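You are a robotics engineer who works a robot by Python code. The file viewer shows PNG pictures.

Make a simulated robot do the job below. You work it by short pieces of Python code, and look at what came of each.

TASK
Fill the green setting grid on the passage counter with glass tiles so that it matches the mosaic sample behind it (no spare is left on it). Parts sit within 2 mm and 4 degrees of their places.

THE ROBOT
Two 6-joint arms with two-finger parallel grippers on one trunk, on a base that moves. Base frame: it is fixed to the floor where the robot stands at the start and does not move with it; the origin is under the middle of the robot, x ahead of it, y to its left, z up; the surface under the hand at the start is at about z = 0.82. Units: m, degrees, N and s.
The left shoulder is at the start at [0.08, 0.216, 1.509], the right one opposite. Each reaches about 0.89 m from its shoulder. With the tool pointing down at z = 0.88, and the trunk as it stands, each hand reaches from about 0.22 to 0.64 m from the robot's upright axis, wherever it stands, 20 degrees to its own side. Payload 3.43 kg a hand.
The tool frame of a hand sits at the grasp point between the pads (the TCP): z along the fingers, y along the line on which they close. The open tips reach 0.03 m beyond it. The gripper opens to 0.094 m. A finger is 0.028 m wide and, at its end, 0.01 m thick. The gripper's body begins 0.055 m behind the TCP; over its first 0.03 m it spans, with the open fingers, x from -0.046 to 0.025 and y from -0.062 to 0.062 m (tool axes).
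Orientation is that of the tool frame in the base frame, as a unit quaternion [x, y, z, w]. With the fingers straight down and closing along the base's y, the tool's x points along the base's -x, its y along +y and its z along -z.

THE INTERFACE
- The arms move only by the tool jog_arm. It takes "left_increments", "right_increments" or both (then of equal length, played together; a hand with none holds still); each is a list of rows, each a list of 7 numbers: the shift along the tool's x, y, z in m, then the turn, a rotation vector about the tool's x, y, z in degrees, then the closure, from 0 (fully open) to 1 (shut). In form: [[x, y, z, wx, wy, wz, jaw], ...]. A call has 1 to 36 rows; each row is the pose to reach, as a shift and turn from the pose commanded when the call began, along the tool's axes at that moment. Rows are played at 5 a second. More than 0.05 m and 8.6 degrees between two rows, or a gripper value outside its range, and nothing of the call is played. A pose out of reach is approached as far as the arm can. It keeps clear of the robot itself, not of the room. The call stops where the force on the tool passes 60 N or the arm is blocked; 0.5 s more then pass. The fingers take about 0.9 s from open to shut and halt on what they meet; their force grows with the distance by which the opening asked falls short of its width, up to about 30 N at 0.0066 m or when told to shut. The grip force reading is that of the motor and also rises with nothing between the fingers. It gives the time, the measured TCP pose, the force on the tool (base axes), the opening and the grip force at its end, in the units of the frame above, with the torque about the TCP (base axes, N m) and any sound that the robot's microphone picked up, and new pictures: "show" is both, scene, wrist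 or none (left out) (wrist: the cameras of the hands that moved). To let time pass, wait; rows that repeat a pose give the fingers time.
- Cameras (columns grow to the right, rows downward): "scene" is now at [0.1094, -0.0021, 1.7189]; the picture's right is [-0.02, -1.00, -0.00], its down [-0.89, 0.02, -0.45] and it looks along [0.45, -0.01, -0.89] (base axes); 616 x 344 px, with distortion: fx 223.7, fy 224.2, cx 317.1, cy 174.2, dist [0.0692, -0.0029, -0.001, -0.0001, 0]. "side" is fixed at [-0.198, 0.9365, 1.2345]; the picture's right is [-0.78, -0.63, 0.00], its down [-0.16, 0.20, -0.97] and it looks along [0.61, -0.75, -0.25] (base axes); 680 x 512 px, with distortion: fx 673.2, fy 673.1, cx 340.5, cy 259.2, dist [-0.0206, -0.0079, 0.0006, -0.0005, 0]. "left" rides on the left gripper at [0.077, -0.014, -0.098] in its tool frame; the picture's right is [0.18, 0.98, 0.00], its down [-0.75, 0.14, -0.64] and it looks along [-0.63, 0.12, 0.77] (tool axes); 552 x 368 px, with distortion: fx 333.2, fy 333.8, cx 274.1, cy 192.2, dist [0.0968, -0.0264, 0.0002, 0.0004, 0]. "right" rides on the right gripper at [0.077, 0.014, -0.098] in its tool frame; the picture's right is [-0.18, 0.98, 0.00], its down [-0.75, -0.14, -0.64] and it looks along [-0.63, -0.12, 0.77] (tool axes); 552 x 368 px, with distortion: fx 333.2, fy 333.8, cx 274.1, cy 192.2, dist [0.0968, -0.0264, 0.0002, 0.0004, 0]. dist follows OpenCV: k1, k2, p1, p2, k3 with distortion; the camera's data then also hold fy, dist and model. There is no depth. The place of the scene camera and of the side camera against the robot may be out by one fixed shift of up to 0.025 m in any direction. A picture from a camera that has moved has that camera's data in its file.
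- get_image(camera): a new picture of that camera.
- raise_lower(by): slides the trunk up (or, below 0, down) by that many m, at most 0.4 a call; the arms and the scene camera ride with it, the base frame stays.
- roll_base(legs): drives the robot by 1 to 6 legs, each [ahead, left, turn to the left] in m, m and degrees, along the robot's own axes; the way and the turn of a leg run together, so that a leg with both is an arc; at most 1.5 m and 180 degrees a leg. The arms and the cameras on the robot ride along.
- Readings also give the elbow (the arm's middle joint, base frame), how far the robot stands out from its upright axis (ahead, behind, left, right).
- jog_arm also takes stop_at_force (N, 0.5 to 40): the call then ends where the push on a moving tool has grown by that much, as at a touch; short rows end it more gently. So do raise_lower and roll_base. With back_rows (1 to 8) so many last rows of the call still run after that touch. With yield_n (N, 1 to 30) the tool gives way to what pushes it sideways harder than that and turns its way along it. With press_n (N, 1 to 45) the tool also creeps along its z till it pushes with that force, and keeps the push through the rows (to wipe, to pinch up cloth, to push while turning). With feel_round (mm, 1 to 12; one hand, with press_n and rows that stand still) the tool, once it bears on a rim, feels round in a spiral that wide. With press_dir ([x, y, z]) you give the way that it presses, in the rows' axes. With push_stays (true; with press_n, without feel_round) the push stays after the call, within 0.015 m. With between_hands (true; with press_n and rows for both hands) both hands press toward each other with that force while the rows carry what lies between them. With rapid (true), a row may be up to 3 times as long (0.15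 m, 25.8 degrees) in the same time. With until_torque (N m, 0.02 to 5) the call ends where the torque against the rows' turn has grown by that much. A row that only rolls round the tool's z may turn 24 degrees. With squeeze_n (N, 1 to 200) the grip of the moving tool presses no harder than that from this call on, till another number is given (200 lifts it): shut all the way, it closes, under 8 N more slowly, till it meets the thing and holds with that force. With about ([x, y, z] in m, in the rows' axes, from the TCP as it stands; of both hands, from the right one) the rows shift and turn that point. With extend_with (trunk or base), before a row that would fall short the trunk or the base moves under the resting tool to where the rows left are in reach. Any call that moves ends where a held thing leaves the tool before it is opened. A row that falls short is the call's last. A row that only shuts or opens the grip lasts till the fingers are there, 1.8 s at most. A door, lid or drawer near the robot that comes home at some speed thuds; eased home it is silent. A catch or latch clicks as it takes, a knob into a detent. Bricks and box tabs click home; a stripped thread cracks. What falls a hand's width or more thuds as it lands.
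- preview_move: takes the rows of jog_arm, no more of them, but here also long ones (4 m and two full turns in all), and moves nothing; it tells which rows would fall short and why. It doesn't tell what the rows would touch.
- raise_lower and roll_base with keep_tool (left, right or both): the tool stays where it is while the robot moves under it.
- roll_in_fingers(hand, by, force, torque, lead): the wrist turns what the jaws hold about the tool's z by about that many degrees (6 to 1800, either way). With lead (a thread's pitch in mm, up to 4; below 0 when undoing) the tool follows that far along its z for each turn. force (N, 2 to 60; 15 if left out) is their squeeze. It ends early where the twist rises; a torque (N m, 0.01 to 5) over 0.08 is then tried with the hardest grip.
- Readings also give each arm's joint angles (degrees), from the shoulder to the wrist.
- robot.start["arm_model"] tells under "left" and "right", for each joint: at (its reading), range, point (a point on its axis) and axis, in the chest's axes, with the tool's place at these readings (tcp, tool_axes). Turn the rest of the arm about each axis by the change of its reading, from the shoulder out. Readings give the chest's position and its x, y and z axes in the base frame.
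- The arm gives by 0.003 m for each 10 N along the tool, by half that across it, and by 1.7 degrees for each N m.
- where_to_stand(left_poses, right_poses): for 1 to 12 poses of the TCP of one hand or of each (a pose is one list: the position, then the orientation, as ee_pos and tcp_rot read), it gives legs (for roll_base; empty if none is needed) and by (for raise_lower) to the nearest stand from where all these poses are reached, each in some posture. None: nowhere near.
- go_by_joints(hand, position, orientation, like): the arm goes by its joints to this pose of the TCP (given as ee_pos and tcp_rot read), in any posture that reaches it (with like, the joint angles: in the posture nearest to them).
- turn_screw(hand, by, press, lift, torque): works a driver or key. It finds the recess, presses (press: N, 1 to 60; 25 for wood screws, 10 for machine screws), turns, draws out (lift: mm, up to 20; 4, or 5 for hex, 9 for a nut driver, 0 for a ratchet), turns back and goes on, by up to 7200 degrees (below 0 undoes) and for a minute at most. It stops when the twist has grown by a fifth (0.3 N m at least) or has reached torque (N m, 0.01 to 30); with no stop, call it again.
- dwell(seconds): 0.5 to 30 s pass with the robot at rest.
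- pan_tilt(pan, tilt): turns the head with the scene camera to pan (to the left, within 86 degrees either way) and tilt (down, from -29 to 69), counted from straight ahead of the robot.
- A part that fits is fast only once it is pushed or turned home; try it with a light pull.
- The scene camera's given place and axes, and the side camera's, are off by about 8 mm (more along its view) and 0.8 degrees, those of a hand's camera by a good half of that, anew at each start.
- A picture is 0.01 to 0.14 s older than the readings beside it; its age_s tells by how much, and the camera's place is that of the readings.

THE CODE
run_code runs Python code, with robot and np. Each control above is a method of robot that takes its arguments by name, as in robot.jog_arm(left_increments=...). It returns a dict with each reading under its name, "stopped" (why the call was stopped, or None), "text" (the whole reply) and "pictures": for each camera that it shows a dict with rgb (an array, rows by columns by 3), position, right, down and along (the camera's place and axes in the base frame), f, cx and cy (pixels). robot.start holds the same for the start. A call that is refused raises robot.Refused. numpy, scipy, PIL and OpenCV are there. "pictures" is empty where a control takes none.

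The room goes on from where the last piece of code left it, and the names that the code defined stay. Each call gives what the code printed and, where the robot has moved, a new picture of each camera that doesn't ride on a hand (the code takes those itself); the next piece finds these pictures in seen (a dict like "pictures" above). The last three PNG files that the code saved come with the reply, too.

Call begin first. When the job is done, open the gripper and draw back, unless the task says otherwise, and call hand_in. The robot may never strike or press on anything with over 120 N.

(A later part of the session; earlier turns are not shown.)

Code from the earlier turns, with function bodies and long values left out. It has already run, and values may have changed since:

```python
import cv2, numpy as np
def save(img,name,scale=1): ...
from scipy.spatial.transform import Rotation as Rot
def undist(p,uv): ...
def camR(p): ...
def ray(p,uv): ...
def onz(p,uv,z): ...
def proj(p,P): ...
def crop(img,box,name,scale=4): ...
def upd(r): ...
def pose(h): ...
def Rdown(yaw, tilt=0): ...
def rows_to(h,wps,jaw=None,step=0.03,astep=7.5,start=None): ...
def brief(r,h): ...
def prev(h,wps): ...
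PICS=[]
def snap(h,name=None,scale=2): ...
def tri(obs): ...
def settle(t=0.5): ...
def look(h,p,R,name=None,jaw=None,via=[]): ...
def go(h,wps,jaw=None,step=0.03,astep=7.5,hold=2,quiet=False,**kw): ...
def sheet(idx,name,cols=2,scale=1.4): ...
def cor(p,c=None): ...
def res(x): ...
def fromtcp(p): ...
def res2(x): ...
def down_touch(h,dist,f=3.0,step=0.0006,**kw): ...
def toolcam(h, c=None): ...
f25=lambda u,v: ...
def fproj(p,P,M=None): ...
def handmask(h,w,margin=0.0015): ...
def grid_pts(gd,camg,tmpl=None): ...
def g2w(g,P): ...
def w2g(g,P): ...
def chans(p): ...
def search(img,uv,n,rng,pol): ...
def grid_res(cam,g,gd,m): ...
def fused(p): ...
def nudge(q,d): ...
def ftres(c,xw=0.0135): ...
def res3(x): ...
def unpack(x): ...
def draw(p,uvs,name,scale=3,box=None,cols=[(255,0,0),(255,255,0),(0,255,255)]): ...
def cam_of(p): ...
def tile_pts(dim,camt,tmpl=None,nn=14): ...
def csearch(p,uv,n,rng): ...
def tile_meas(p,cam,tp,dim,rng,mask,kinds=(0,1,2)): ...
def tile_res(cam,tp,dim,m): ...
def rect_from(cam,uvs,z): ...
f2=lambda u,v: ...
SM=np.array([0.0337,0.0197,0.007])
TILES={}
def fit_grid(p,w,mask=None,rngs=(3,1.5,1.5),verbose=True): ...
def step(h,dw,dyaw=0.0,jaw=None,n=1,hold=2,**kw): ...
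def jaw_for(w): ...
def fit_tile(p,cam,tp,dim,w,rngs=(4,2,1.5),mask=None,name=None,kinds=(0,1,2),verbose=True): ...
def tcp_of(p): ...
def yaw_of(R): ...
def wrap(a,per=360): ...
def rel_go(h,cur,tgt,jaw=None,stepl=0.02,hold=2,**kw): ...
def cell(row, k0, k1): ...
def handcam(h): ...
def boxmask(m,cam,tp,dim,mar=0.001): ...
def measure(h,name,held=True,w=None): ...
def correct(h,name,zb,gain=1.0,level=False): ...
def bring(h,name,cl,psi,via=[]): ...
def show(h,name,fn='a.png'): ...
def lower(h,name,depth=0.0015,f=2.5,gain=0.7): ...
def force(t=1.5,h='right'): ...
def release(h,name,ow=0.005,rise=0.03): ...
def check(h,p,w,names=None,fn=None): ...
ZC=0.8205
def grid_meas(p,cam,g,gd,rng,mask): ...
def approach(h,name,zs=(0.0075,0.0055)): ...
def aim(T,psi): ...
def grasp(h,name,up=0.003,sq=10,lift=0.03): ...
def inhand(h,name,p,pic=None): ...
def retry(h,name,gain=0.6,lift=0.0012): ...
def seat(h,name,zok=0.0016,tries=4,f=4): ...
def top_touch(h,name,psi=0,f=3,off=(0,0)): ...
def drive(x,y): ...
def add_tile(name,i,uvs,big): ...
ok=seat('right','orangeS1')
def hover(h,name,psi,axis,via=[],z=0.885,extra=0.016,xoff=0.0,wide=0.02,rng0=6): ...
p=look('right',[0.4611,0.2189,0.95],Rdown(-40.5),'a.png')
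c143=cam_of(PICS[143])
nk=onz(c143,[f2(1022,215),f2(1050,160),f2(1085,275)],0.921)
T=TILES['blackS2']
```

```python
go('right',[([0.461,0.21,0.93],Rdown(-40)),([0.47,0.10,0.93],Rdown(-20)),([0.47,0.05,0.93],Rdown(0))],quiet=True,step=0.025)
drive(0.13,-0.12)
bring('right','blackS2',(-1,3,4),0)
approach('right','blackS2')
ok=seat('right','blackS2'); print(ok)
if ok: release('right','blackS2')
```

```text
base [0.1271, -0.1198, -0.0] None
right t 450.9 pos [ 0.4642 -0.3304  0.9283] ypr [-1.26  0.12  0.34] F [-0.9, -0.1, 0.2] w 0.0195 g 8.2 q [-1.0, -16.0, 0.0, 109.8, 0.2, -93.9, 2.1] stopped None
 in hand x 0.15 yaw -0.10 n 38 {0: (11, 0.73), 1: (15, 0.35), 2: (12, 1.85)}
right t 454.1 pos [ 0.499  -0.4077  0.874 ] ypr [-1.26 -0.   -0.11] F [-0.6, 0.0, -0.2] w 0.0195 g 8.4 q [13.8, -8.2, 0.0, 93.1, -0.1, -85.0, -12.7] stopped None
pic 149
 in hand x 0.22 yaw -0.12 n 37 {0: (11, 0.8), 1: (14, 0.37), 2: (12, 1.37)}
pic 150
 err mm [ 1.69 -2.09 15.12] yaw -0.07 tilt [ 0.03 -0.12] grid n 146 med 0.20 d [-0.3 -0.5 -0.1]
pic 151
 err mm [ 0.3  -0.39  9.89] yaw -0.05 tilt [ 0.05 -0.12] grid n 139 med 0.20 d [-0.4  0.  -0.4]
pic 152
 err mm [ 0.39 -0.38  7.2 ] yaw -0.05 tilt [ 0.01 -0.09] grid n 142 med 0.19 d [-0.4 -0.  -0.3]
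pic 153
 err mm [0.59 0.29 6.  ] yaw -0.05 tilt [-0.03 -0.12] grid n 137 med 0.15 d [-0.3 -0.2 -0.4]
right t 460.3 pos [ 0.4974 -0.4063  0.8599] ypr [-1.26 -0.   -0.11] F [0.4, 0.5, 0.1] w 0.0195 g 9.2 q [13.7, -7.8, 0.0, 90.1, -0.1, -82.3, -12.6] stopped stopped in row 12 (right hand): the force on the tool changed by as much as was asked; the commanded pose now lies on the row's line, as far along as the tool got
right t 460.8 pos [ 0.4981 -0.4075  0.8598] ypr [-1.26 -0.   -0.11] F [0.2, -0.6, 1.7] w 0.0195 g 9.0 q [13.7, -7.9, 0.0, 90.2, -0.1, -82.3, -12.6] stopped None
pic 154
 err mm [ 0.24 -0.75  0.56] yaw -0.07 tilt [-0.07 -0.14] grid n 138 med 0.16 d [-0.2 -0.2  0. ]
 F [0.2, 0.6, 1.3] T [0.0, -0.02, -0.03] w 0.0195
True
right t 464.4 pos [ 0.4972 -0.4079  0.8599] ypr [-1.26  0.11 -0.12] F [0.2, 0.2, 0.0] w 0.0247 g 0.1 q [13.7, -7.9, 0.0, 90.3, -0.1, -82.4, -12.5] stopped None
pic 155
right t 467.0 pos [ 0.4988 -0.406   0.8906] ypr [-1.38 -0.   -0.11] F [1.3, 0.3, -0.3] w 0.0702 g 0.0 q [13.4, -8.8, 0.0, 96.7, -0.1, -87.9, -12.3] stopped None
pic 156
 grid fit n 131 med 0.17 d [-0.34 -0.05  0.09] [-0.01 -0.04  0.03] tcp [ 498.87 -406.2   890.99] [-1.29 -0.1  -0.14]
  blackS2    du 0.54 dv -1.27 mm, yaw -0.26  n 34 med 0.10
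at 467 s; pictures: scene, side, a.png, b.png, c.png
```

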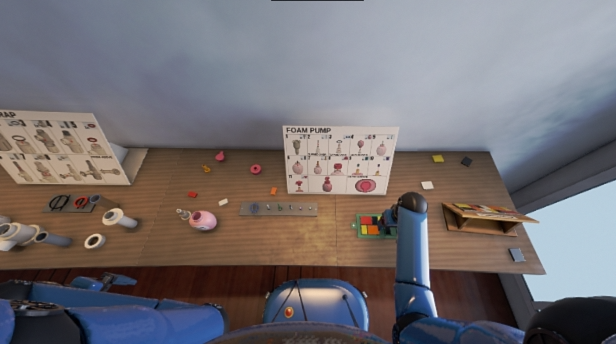

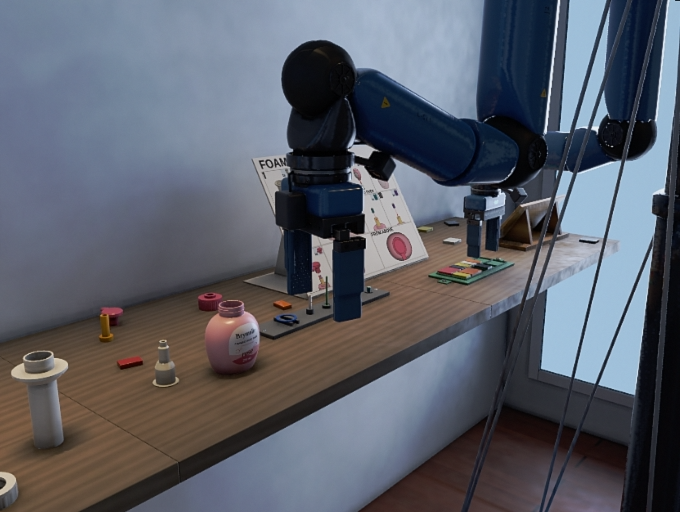

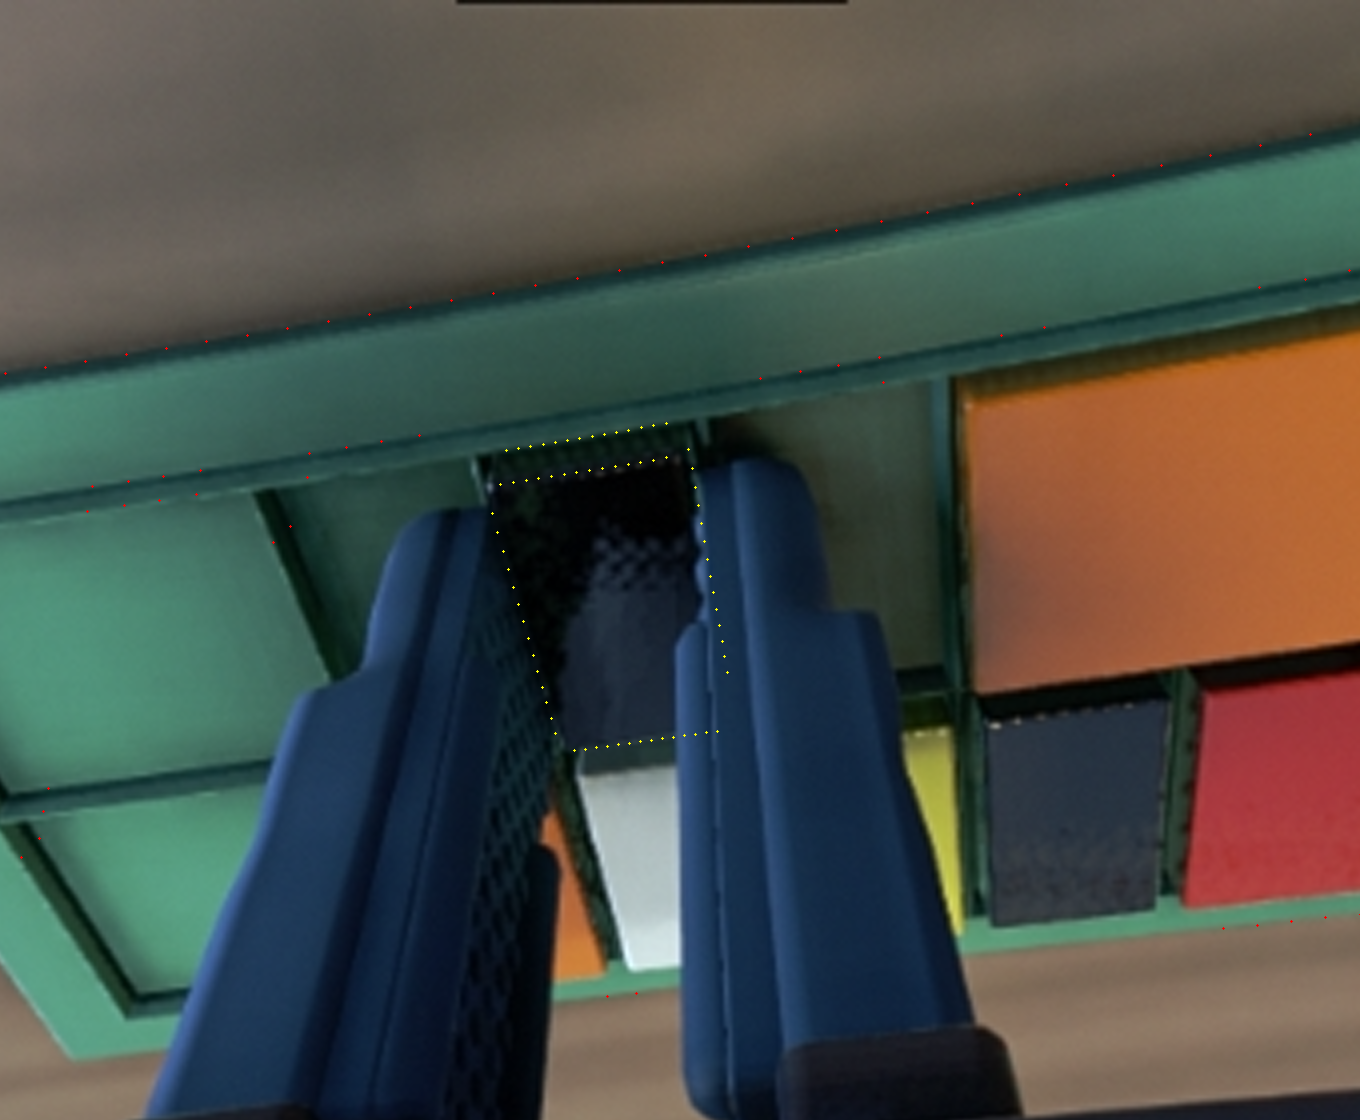

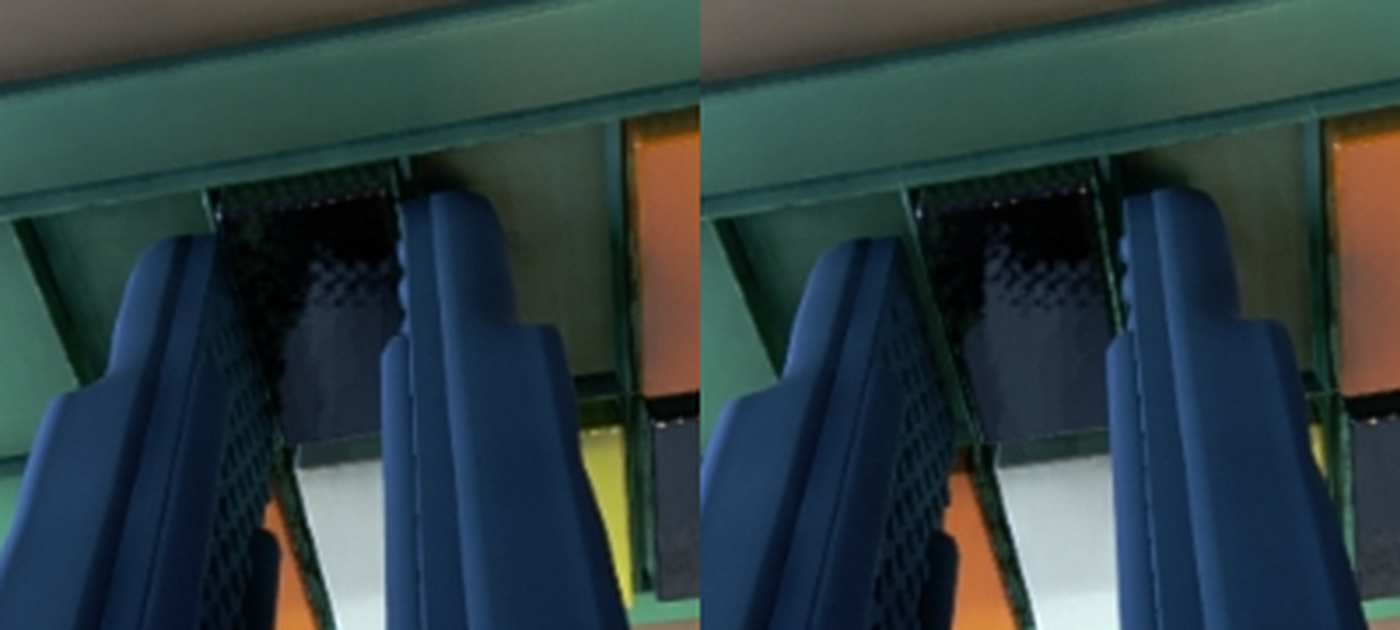

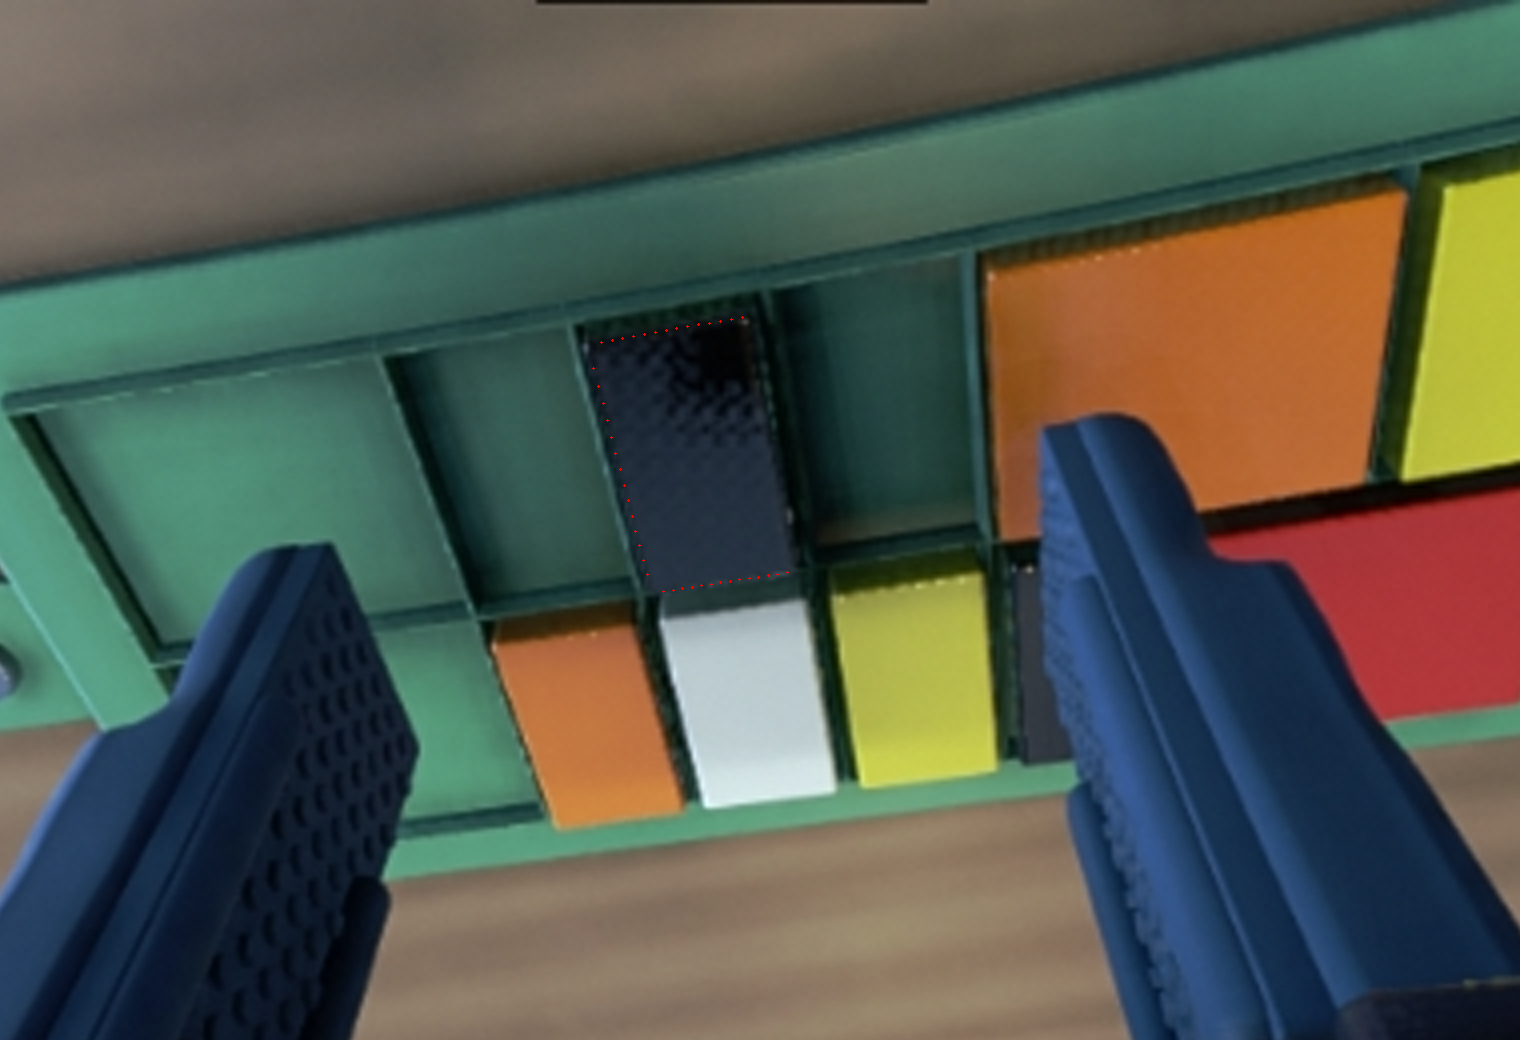

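```python
go('right',[([0.49,-0.38,0.98],Rdown(0)),([0.47,-0.28,1.03],Rdown(0))],quiet=True,jaw=0.0)
drive(0.12,-0.50)
look('right',[0.39,-0.83,1.02],Rdown(0),'a.png',via=[([0.41,-0.72,1.03],Rdown(0))])
look('right',[0.38,-0.84,0.95],Rdown(0),'b.png')
```

```text
base [0.1252, -0.4997, 0.1] None
right t 472.1 pos [ 0.4619 -0.6562  1.0296] ypr [ 0.34 -0.11 -0.  ] F [-0.4, 0.2, -0.9] w 0.0942 g 0.0 q [-12.0, -12.7, 0.0, 125.4, 0.0, -112.4, 11.8] stopped None
Traceback (most recent call last):
  File "code56", line 4, in <module>
    look('right',[0.39,-0.83,1.02],Rdown(0),'a.png',via=[([0.41,-0.72,1.03],Rdown(0))])
    ~~~~^^^^^^^^^^^^^^^^^^^^^^^^^^^^^^^^^^^^^^^^^^^^^^^^^^^^^^^^^^^^^^^^^^^^^^^^^^^^^^^
  File "code10", line 5, in look
    go(h,via+[(p,R)],jaw=jaw,quiet=True,hold=2); r=settle(); brief(r,h)
    ~~^^^^^^^^^^^^^^^^^^^^^^^^^^^^^^^^^^^^^^^^^
  File "code10", line 17, in go
    raise RuntimeError('SHORT %.4f %s'%(err,msg))
RuntimeError: SHORT 0.0327 ["right hand out of reach, approached as far as the arm can: row 6 (row 6: the arm would meet the robot's body; short by 0.007 m and 0.0 degrees)"]
at 474 s; pictures: scene, side
```

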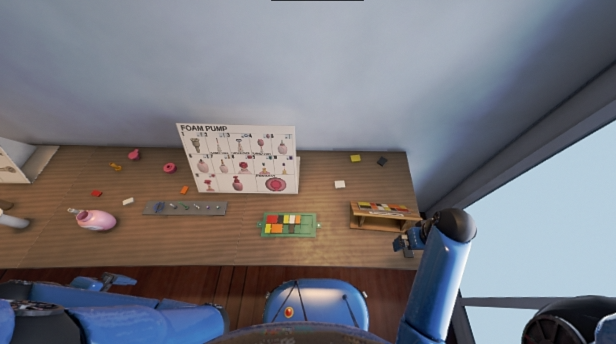

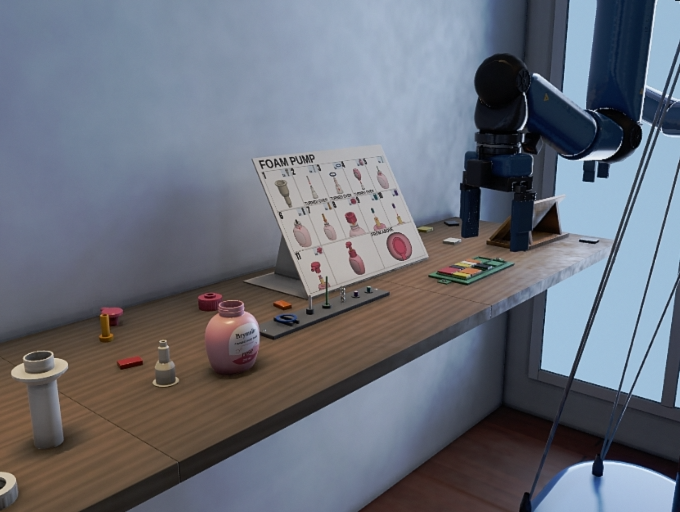

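```python
drive(0.045,-0.50)
print(prev('right',[([0.39,-0.83,1.02],Rdown(0)),([0.38,-0.84,0.95],Rdown(0)),([0.41,-0.847,0.85],Rdown(0))]))
look('right',[0.39,-0.83,1.02],Rdown(0),'a.png')
look('right',[0.38,-0.84,0.95],Rdown(0),'b.png')
```

```text
base [0.0449, -0.4985, 0.0] None
right t 475.4 pos [ 0.31   -0.7977  1.0254] ypr [-0.   -0.46  0.23] F [-0.4, 0.0, 0.7] w 0.0942 g 0.0 q [23.9, -22.2, 0.0, 131.6, 0.3, -109.2, -23.6] stopped None
every row is in reach
right t 477.3 pos [ 0.3934 -0.8305  1.021 ] ypr [-0.    0.23 -0.23] F [-0.4, -0.1, 0.5] w 0.0942 g 0.0 q [23.0, -7.8, 0.0, 119.2, -0.2, -111.5, -22.8] stopped None
pic 157
right t 479.0 pos [ 0.3812 -0.8368  0.9467] ypr [-0.11 -0.11  0.11] F [-0.4, 0.6, -0.3] w 0.0942 g 0.1 q [25.7, -10.9, 0.0, 108.7, 0.1, -97.8, -25.5] stopped None
pic 158
at 479 s; pictures: scene, side, a.png, b.png
```

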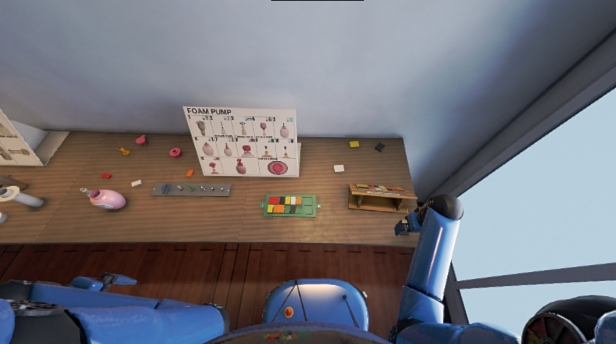

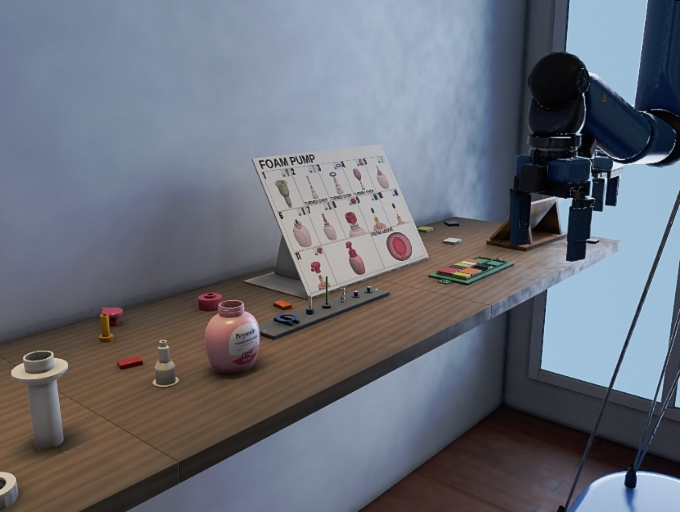

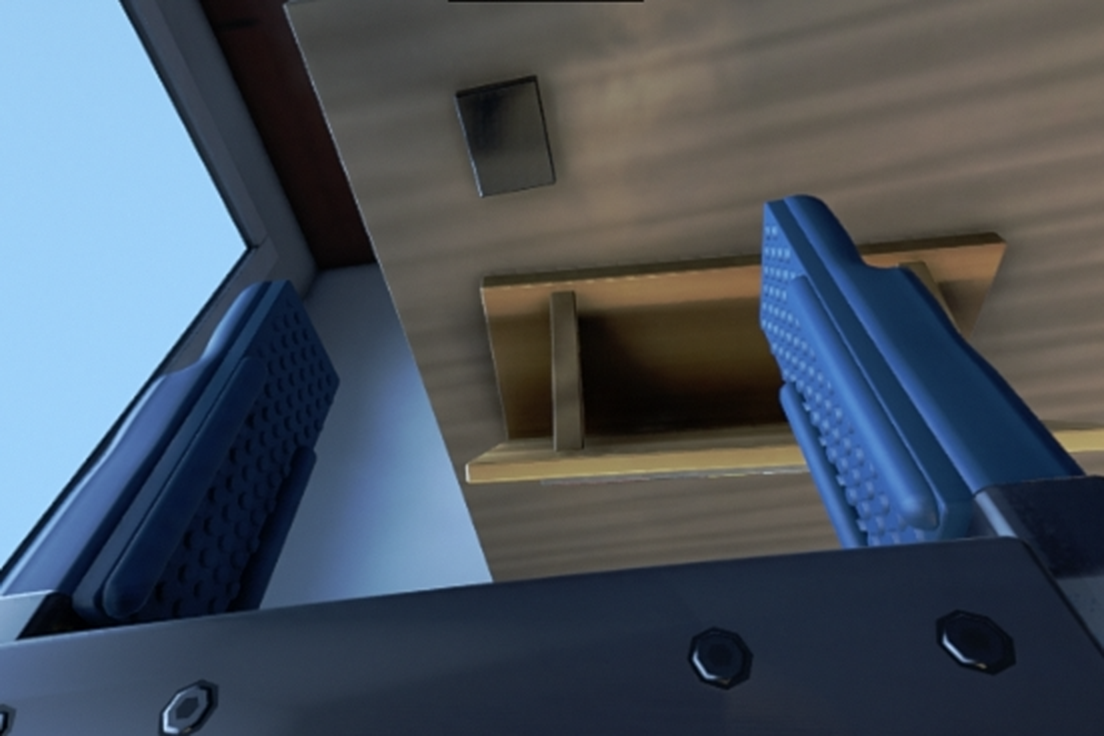

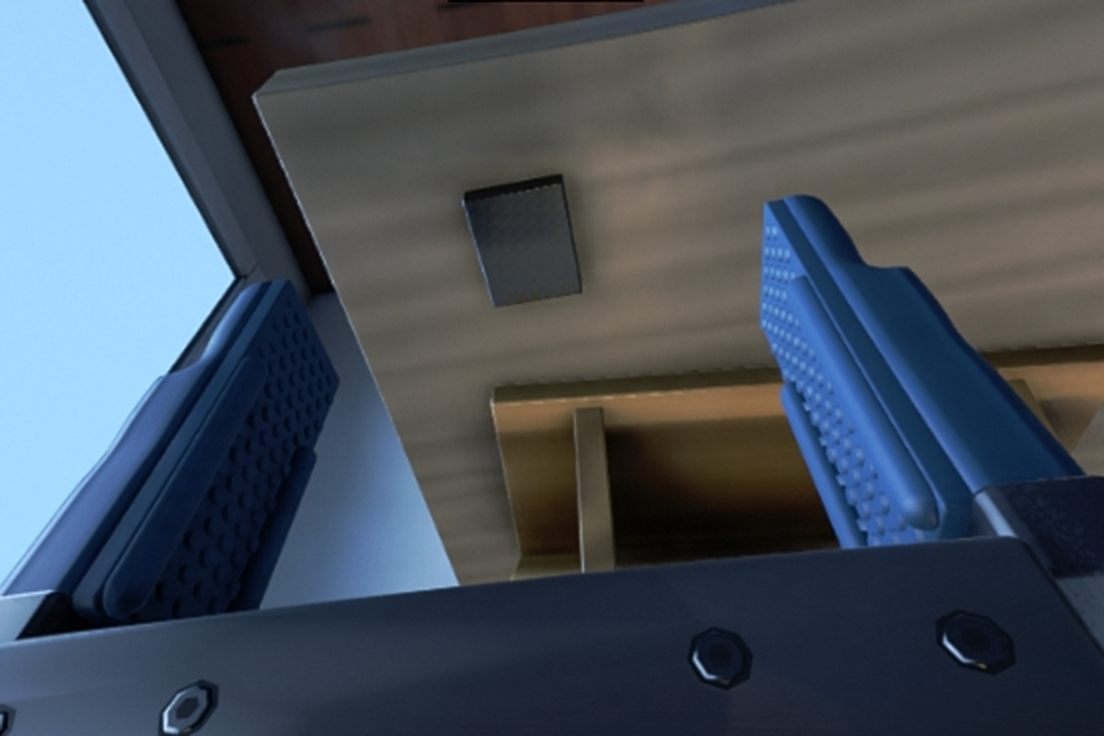

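```python
add_tile('blackB',158,[(463,202),(562,182),(582,292),(494,306)],True)
c157=cam_of(PICS[157]);c158=cam_of(PICS[158])
print('top corner',tri([(c157,f2(467,468)),(cam_of(PICS[4]),f2(769,402)),(cam_of(PICS[5]),f2(753,516))]).round(4))
print('top edge at z .94',onz(c157,[f2(467,466),f2(620,461),f2(790,450)],0.938).round(4))
print('base',onz(c158,[f2(494,390),f2(770,370)],ZC).round(4))
print('strut top',onz(c157,[f2(568,448)],0.925).round(4))
crop(seen['side']['rgb'],(470,30,640,280),'a.png',4)
```

```text
blackB size by corners 33.4 x 41.8
 tile fit n 70 med 0.19 pose [ 0.4162 -0.8484  0.8205] -89.02 moved [0.24 0.19] 0.05
top corner [ 0.4995 -0.8783  0.9332]
top edge at z .94 [[ 0.4937 -0.8765  0.938 ]
 [ 0.5009 -0.8196  0.938 ]
 [ 0.5054 -0.7585  0.938 ]]
base [[ 0.4824 -0.8761  0.8205]
 [ 0.4922 -0.7614  0.8205]]
strut top [[ 0.5037 -0.8395  0.925 ]]
at 479 s; pictures: a.png
```

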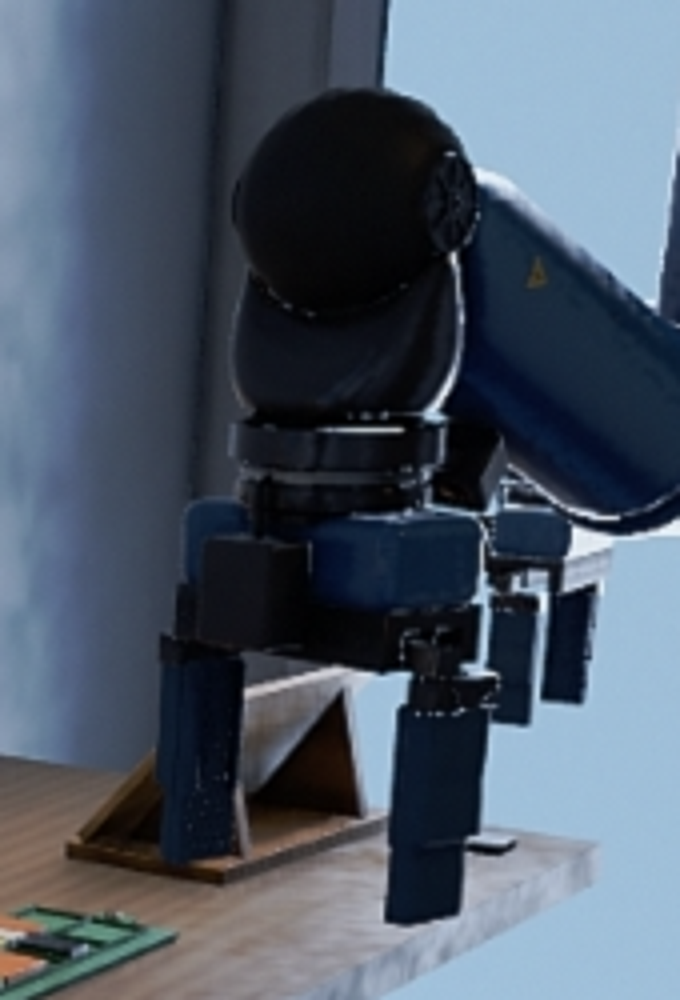

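```python
hover('right','blackB',1,0,via=[([0.40,-0.848,0.92],Rdown(1))],xoff=-0.002)
grasp('right','blackB',up=0.0035)
```

```text
pic 159
 tile fit n 61 med 0.13 pose [ 0.4163 -0.8483  0.8205] -89.61 moved [0.14 0.15] -0.59
right t 482.9 pos [ 0.4135 -0.8484  0.8638] ypr [ 0.34 -0.11 -0.  ] F [-0.4, -0.1, -0.3] w 0.0499 g 0.1 q [24.8, -4.4, 0.0, 87.5, 0.0, -83.0, -25.2] stopped None
pic 160
 tile fit n 55 med 0.36 pose [ 0.4159 -0.8489  0.8205] -89.8 moved [-0.46 -0.59] -0.19
 offset mm [ 0.27 -0.33] dyaw -0.26
right t 487.6 pos [ 0.4145 -0.8494  0.8511] ypr [ 0.34 -0.11 -0.  ] F [-0.6, -0.4, -0.6] w 0.0499 g 0.0 q [25.0, -3.5, 0.0, 84.0, 0.0, -80.4, -25.4] stopped stopped in row 19 (right hand): the force on the tool changed by as much as was asked; the commanded pose now lies on the row's line, as far along as the tool got
right t 489.2 pos [ 0.4132 -0.8482  0.8533] ypr [ 0.34 -0.11 -0.  ] F [1.1, -0.6, -0.4] w 0.0499 g 0.1 q [25.0, -3.7, 0.0, 84.8, 0.0, -80.9, -25.4] stopped None
pic 161
 tile fit n 54 med 0.24 pose [ 0.4154 -0.8479  0.8205] -89.46 moved [-0.47  0.95] 0.34
right t 492.7 pos [ 0.413  -0.8481  0.8534] ypr [ 0.    0.   -0.11] F [0.8, 0.3, -0.7] w 0.0334 g 8.0 q [25.0, -3.7, 0.0, 84.8, 0.0, -81.0, -24.8] stopped None
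pic 162
right t 494.6 pos [ 0.415  -0.8499  0.8826] ypr [ 0.    0.   -0.11] F [-0.6, 0.4, 0.5] w 0.0334 g 8.7 q [24.9, -4.8, 0.0, 91.4, 0.0, -86.5, -24.8] stopped None
pic 163
 in hand x 2.28 yaw -0.21 n 43 {0: (14, 0.28), 1: (15, 0.14), 2: (14, 1.14)}
 in hand x 2.28 yaw -0.21 n 43 {0: (14, 0.28), 1: (15, 0.14), 2: (14, 1.14)}
at 495 s; pictures: scene, side, a.png, b.png
```

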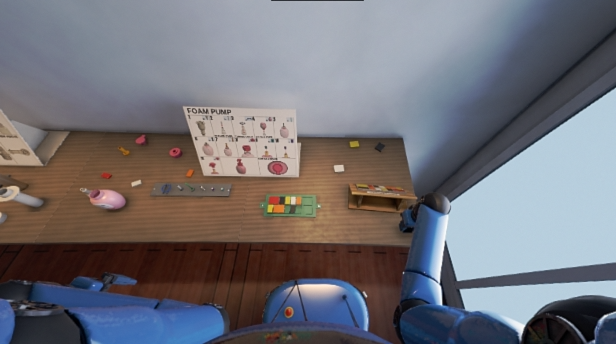

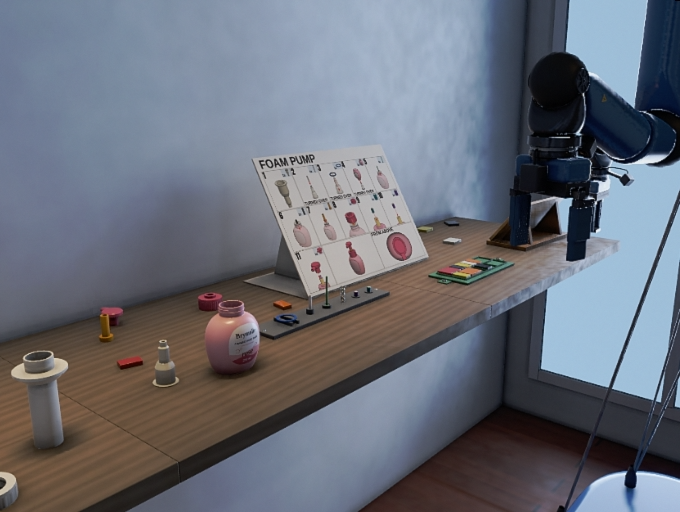

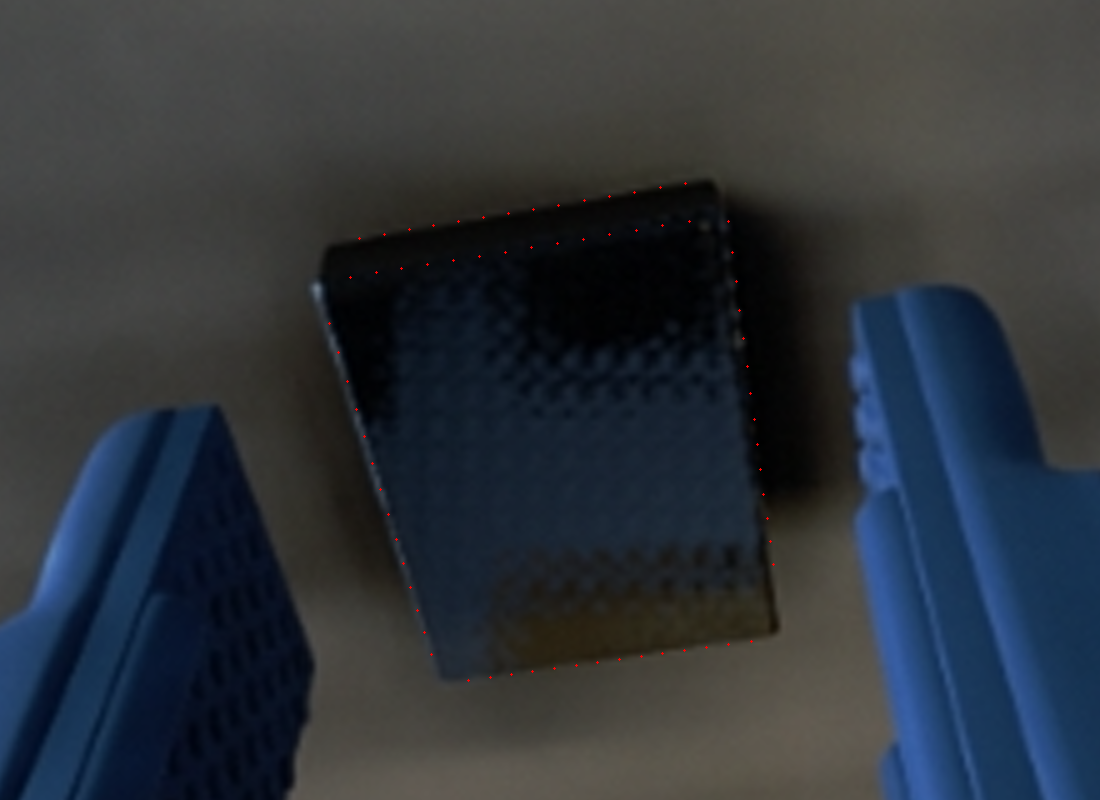

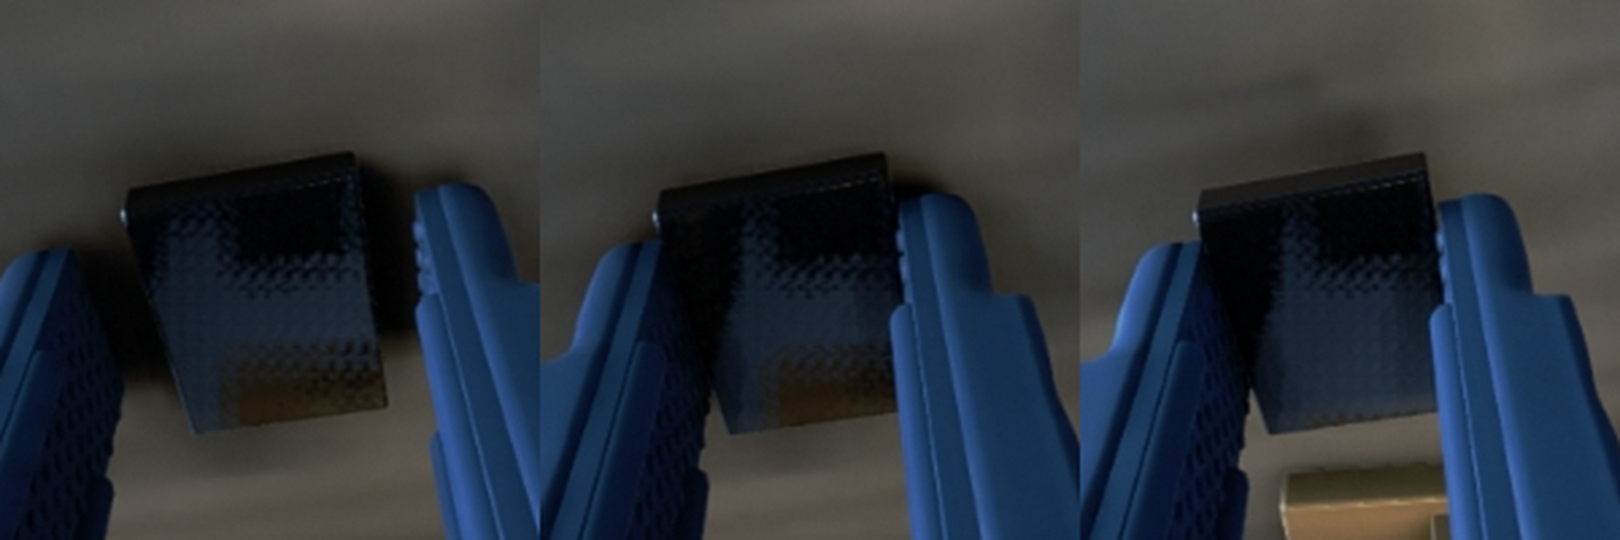

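```python
go('right',[([0.41,-0.84,0.905],Rdown(0)),([0.42,-0.54,0.905],Rdown(0)),([0.46,-0.49,0.905],Rdown(-30))],quiet=True,step=0.025)
bring('right','blackB',(1,0,2),-90)
approach('right','blackB')
ok=seat('right','blackB'); print(ok)
if ok: release('right','blackB')
```

```text
in hand x 2.28 yaw -0.21 n 43 {0: (14, 0.28), 1: (15, 0.14), 2: (14, 1.14)}
right t 502.8 pos [ 0.5332 -0.4643  0.8758] ypr [-9.113e+01 -8.000e-02  2.400e-01] F [-0.3, 0.8, 0.9] w 0.0334 g 8.4 q [-31.3, 24.0, 0.0, 52.0, -0.3, -75.9, 122.6] stopped None
pic 164
 in hand x 2.46 yaw -0.08 n 43 {0: (14, 0.97), 1: (15, 0.33), 2: (14, 0.46)}
pic 165
 err mm [-0.33 -1.21 15.16] yaw -0.03 tilt [-0.11  0.24] grid n 59 med 0.22 d [ 0.   0.  -0.5]
pic 166
 err mm [-0.22  0.95 10.64] yaw 0.01 tilt [-0.21 -0.28] grid n 56 med 0.22 d [ 0.7 -0.2  0.1]
pic 167
 err mm [-0.06  0.02  6.07] yaw -0.03 tilt [-0.2  -0.25] grid n 56 med 0.24 d [-0.2  0.2 -0.1]
pic 168
 err mm [-0.11 -0.01  5.99] yaw -0.03 tilt [-0.2  -0.25] grid n 56 med 0.23 d [-0.2  0.2 -0.1]
right t 509.8 pos [ 0.5317 -0.4638  0.8598] ypr [-91.05  -0.25  -0.24] F [-0.9, -0.9, 0.7] w 0.0334 g 8.4 q [-31.3, 26.0, 0.0, 45.9, 0.0, -72.2, 122.6] stopped stopped in row 14 (right hand): the force on the tool changed by as much as was asked; the commanded pose now lies on the row's line, as far along as the tool got
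right t 510.3 pos [ 0.5317 -0.4638  0.8598] ypr [-91.05  -0.25  -0.24] F [-0.5, -0.4, 1.0] w 0.0334 g 8.3 q [-31.3, 26.0, 0.0, 45.9, 0.0, -72.2, 122.6] stopped None
pic 169
 err mm [-0.92 -0.31  0.64] yaw 0.01 tilt [-0.18 -0.21] grid n 59 med 0.21 d [0.7 0.1 0. ]
 F [0.2, -0.4, 0.7] T [0.0, -0.03, 0.01] w 0.0334
True
right t 513.4 pos [ 0.5339 -0.4626  0.8613] ypr [-91.14   0.24  -0.41] F [-1.1, 0.5, -0.6] w 0.0385 g 0.1 q [-31.2, 25.9, 0.0, 46.2, 0.3, -72.2, 122.4] stopped None
pic 170
right t 515.9 pos [ 0.5342 -0.4624  0.8912] ypr [-91.14   0.24  -0.41] F [0.6, -0.4, 0.1] w 0.0704 g 0.0 q [-31.2, 23.3, 0.0, 56.3, 0.3, -79.7, 122.4] stopped None
pic 171
 grid fit n 76 med 0.17 d [-0.76 -0.67  0.04] [-0.06  0.01 -0.04] tcp [ 533.54 -463.01  890.85] [-91.19   0.2   -0.31]
  blackB     du -1.03 dv -0.34 mm, yaw 1.14  n 38 med 0.43
at 516 s; pictures: scene, side, a.png, b.png, c.png
```

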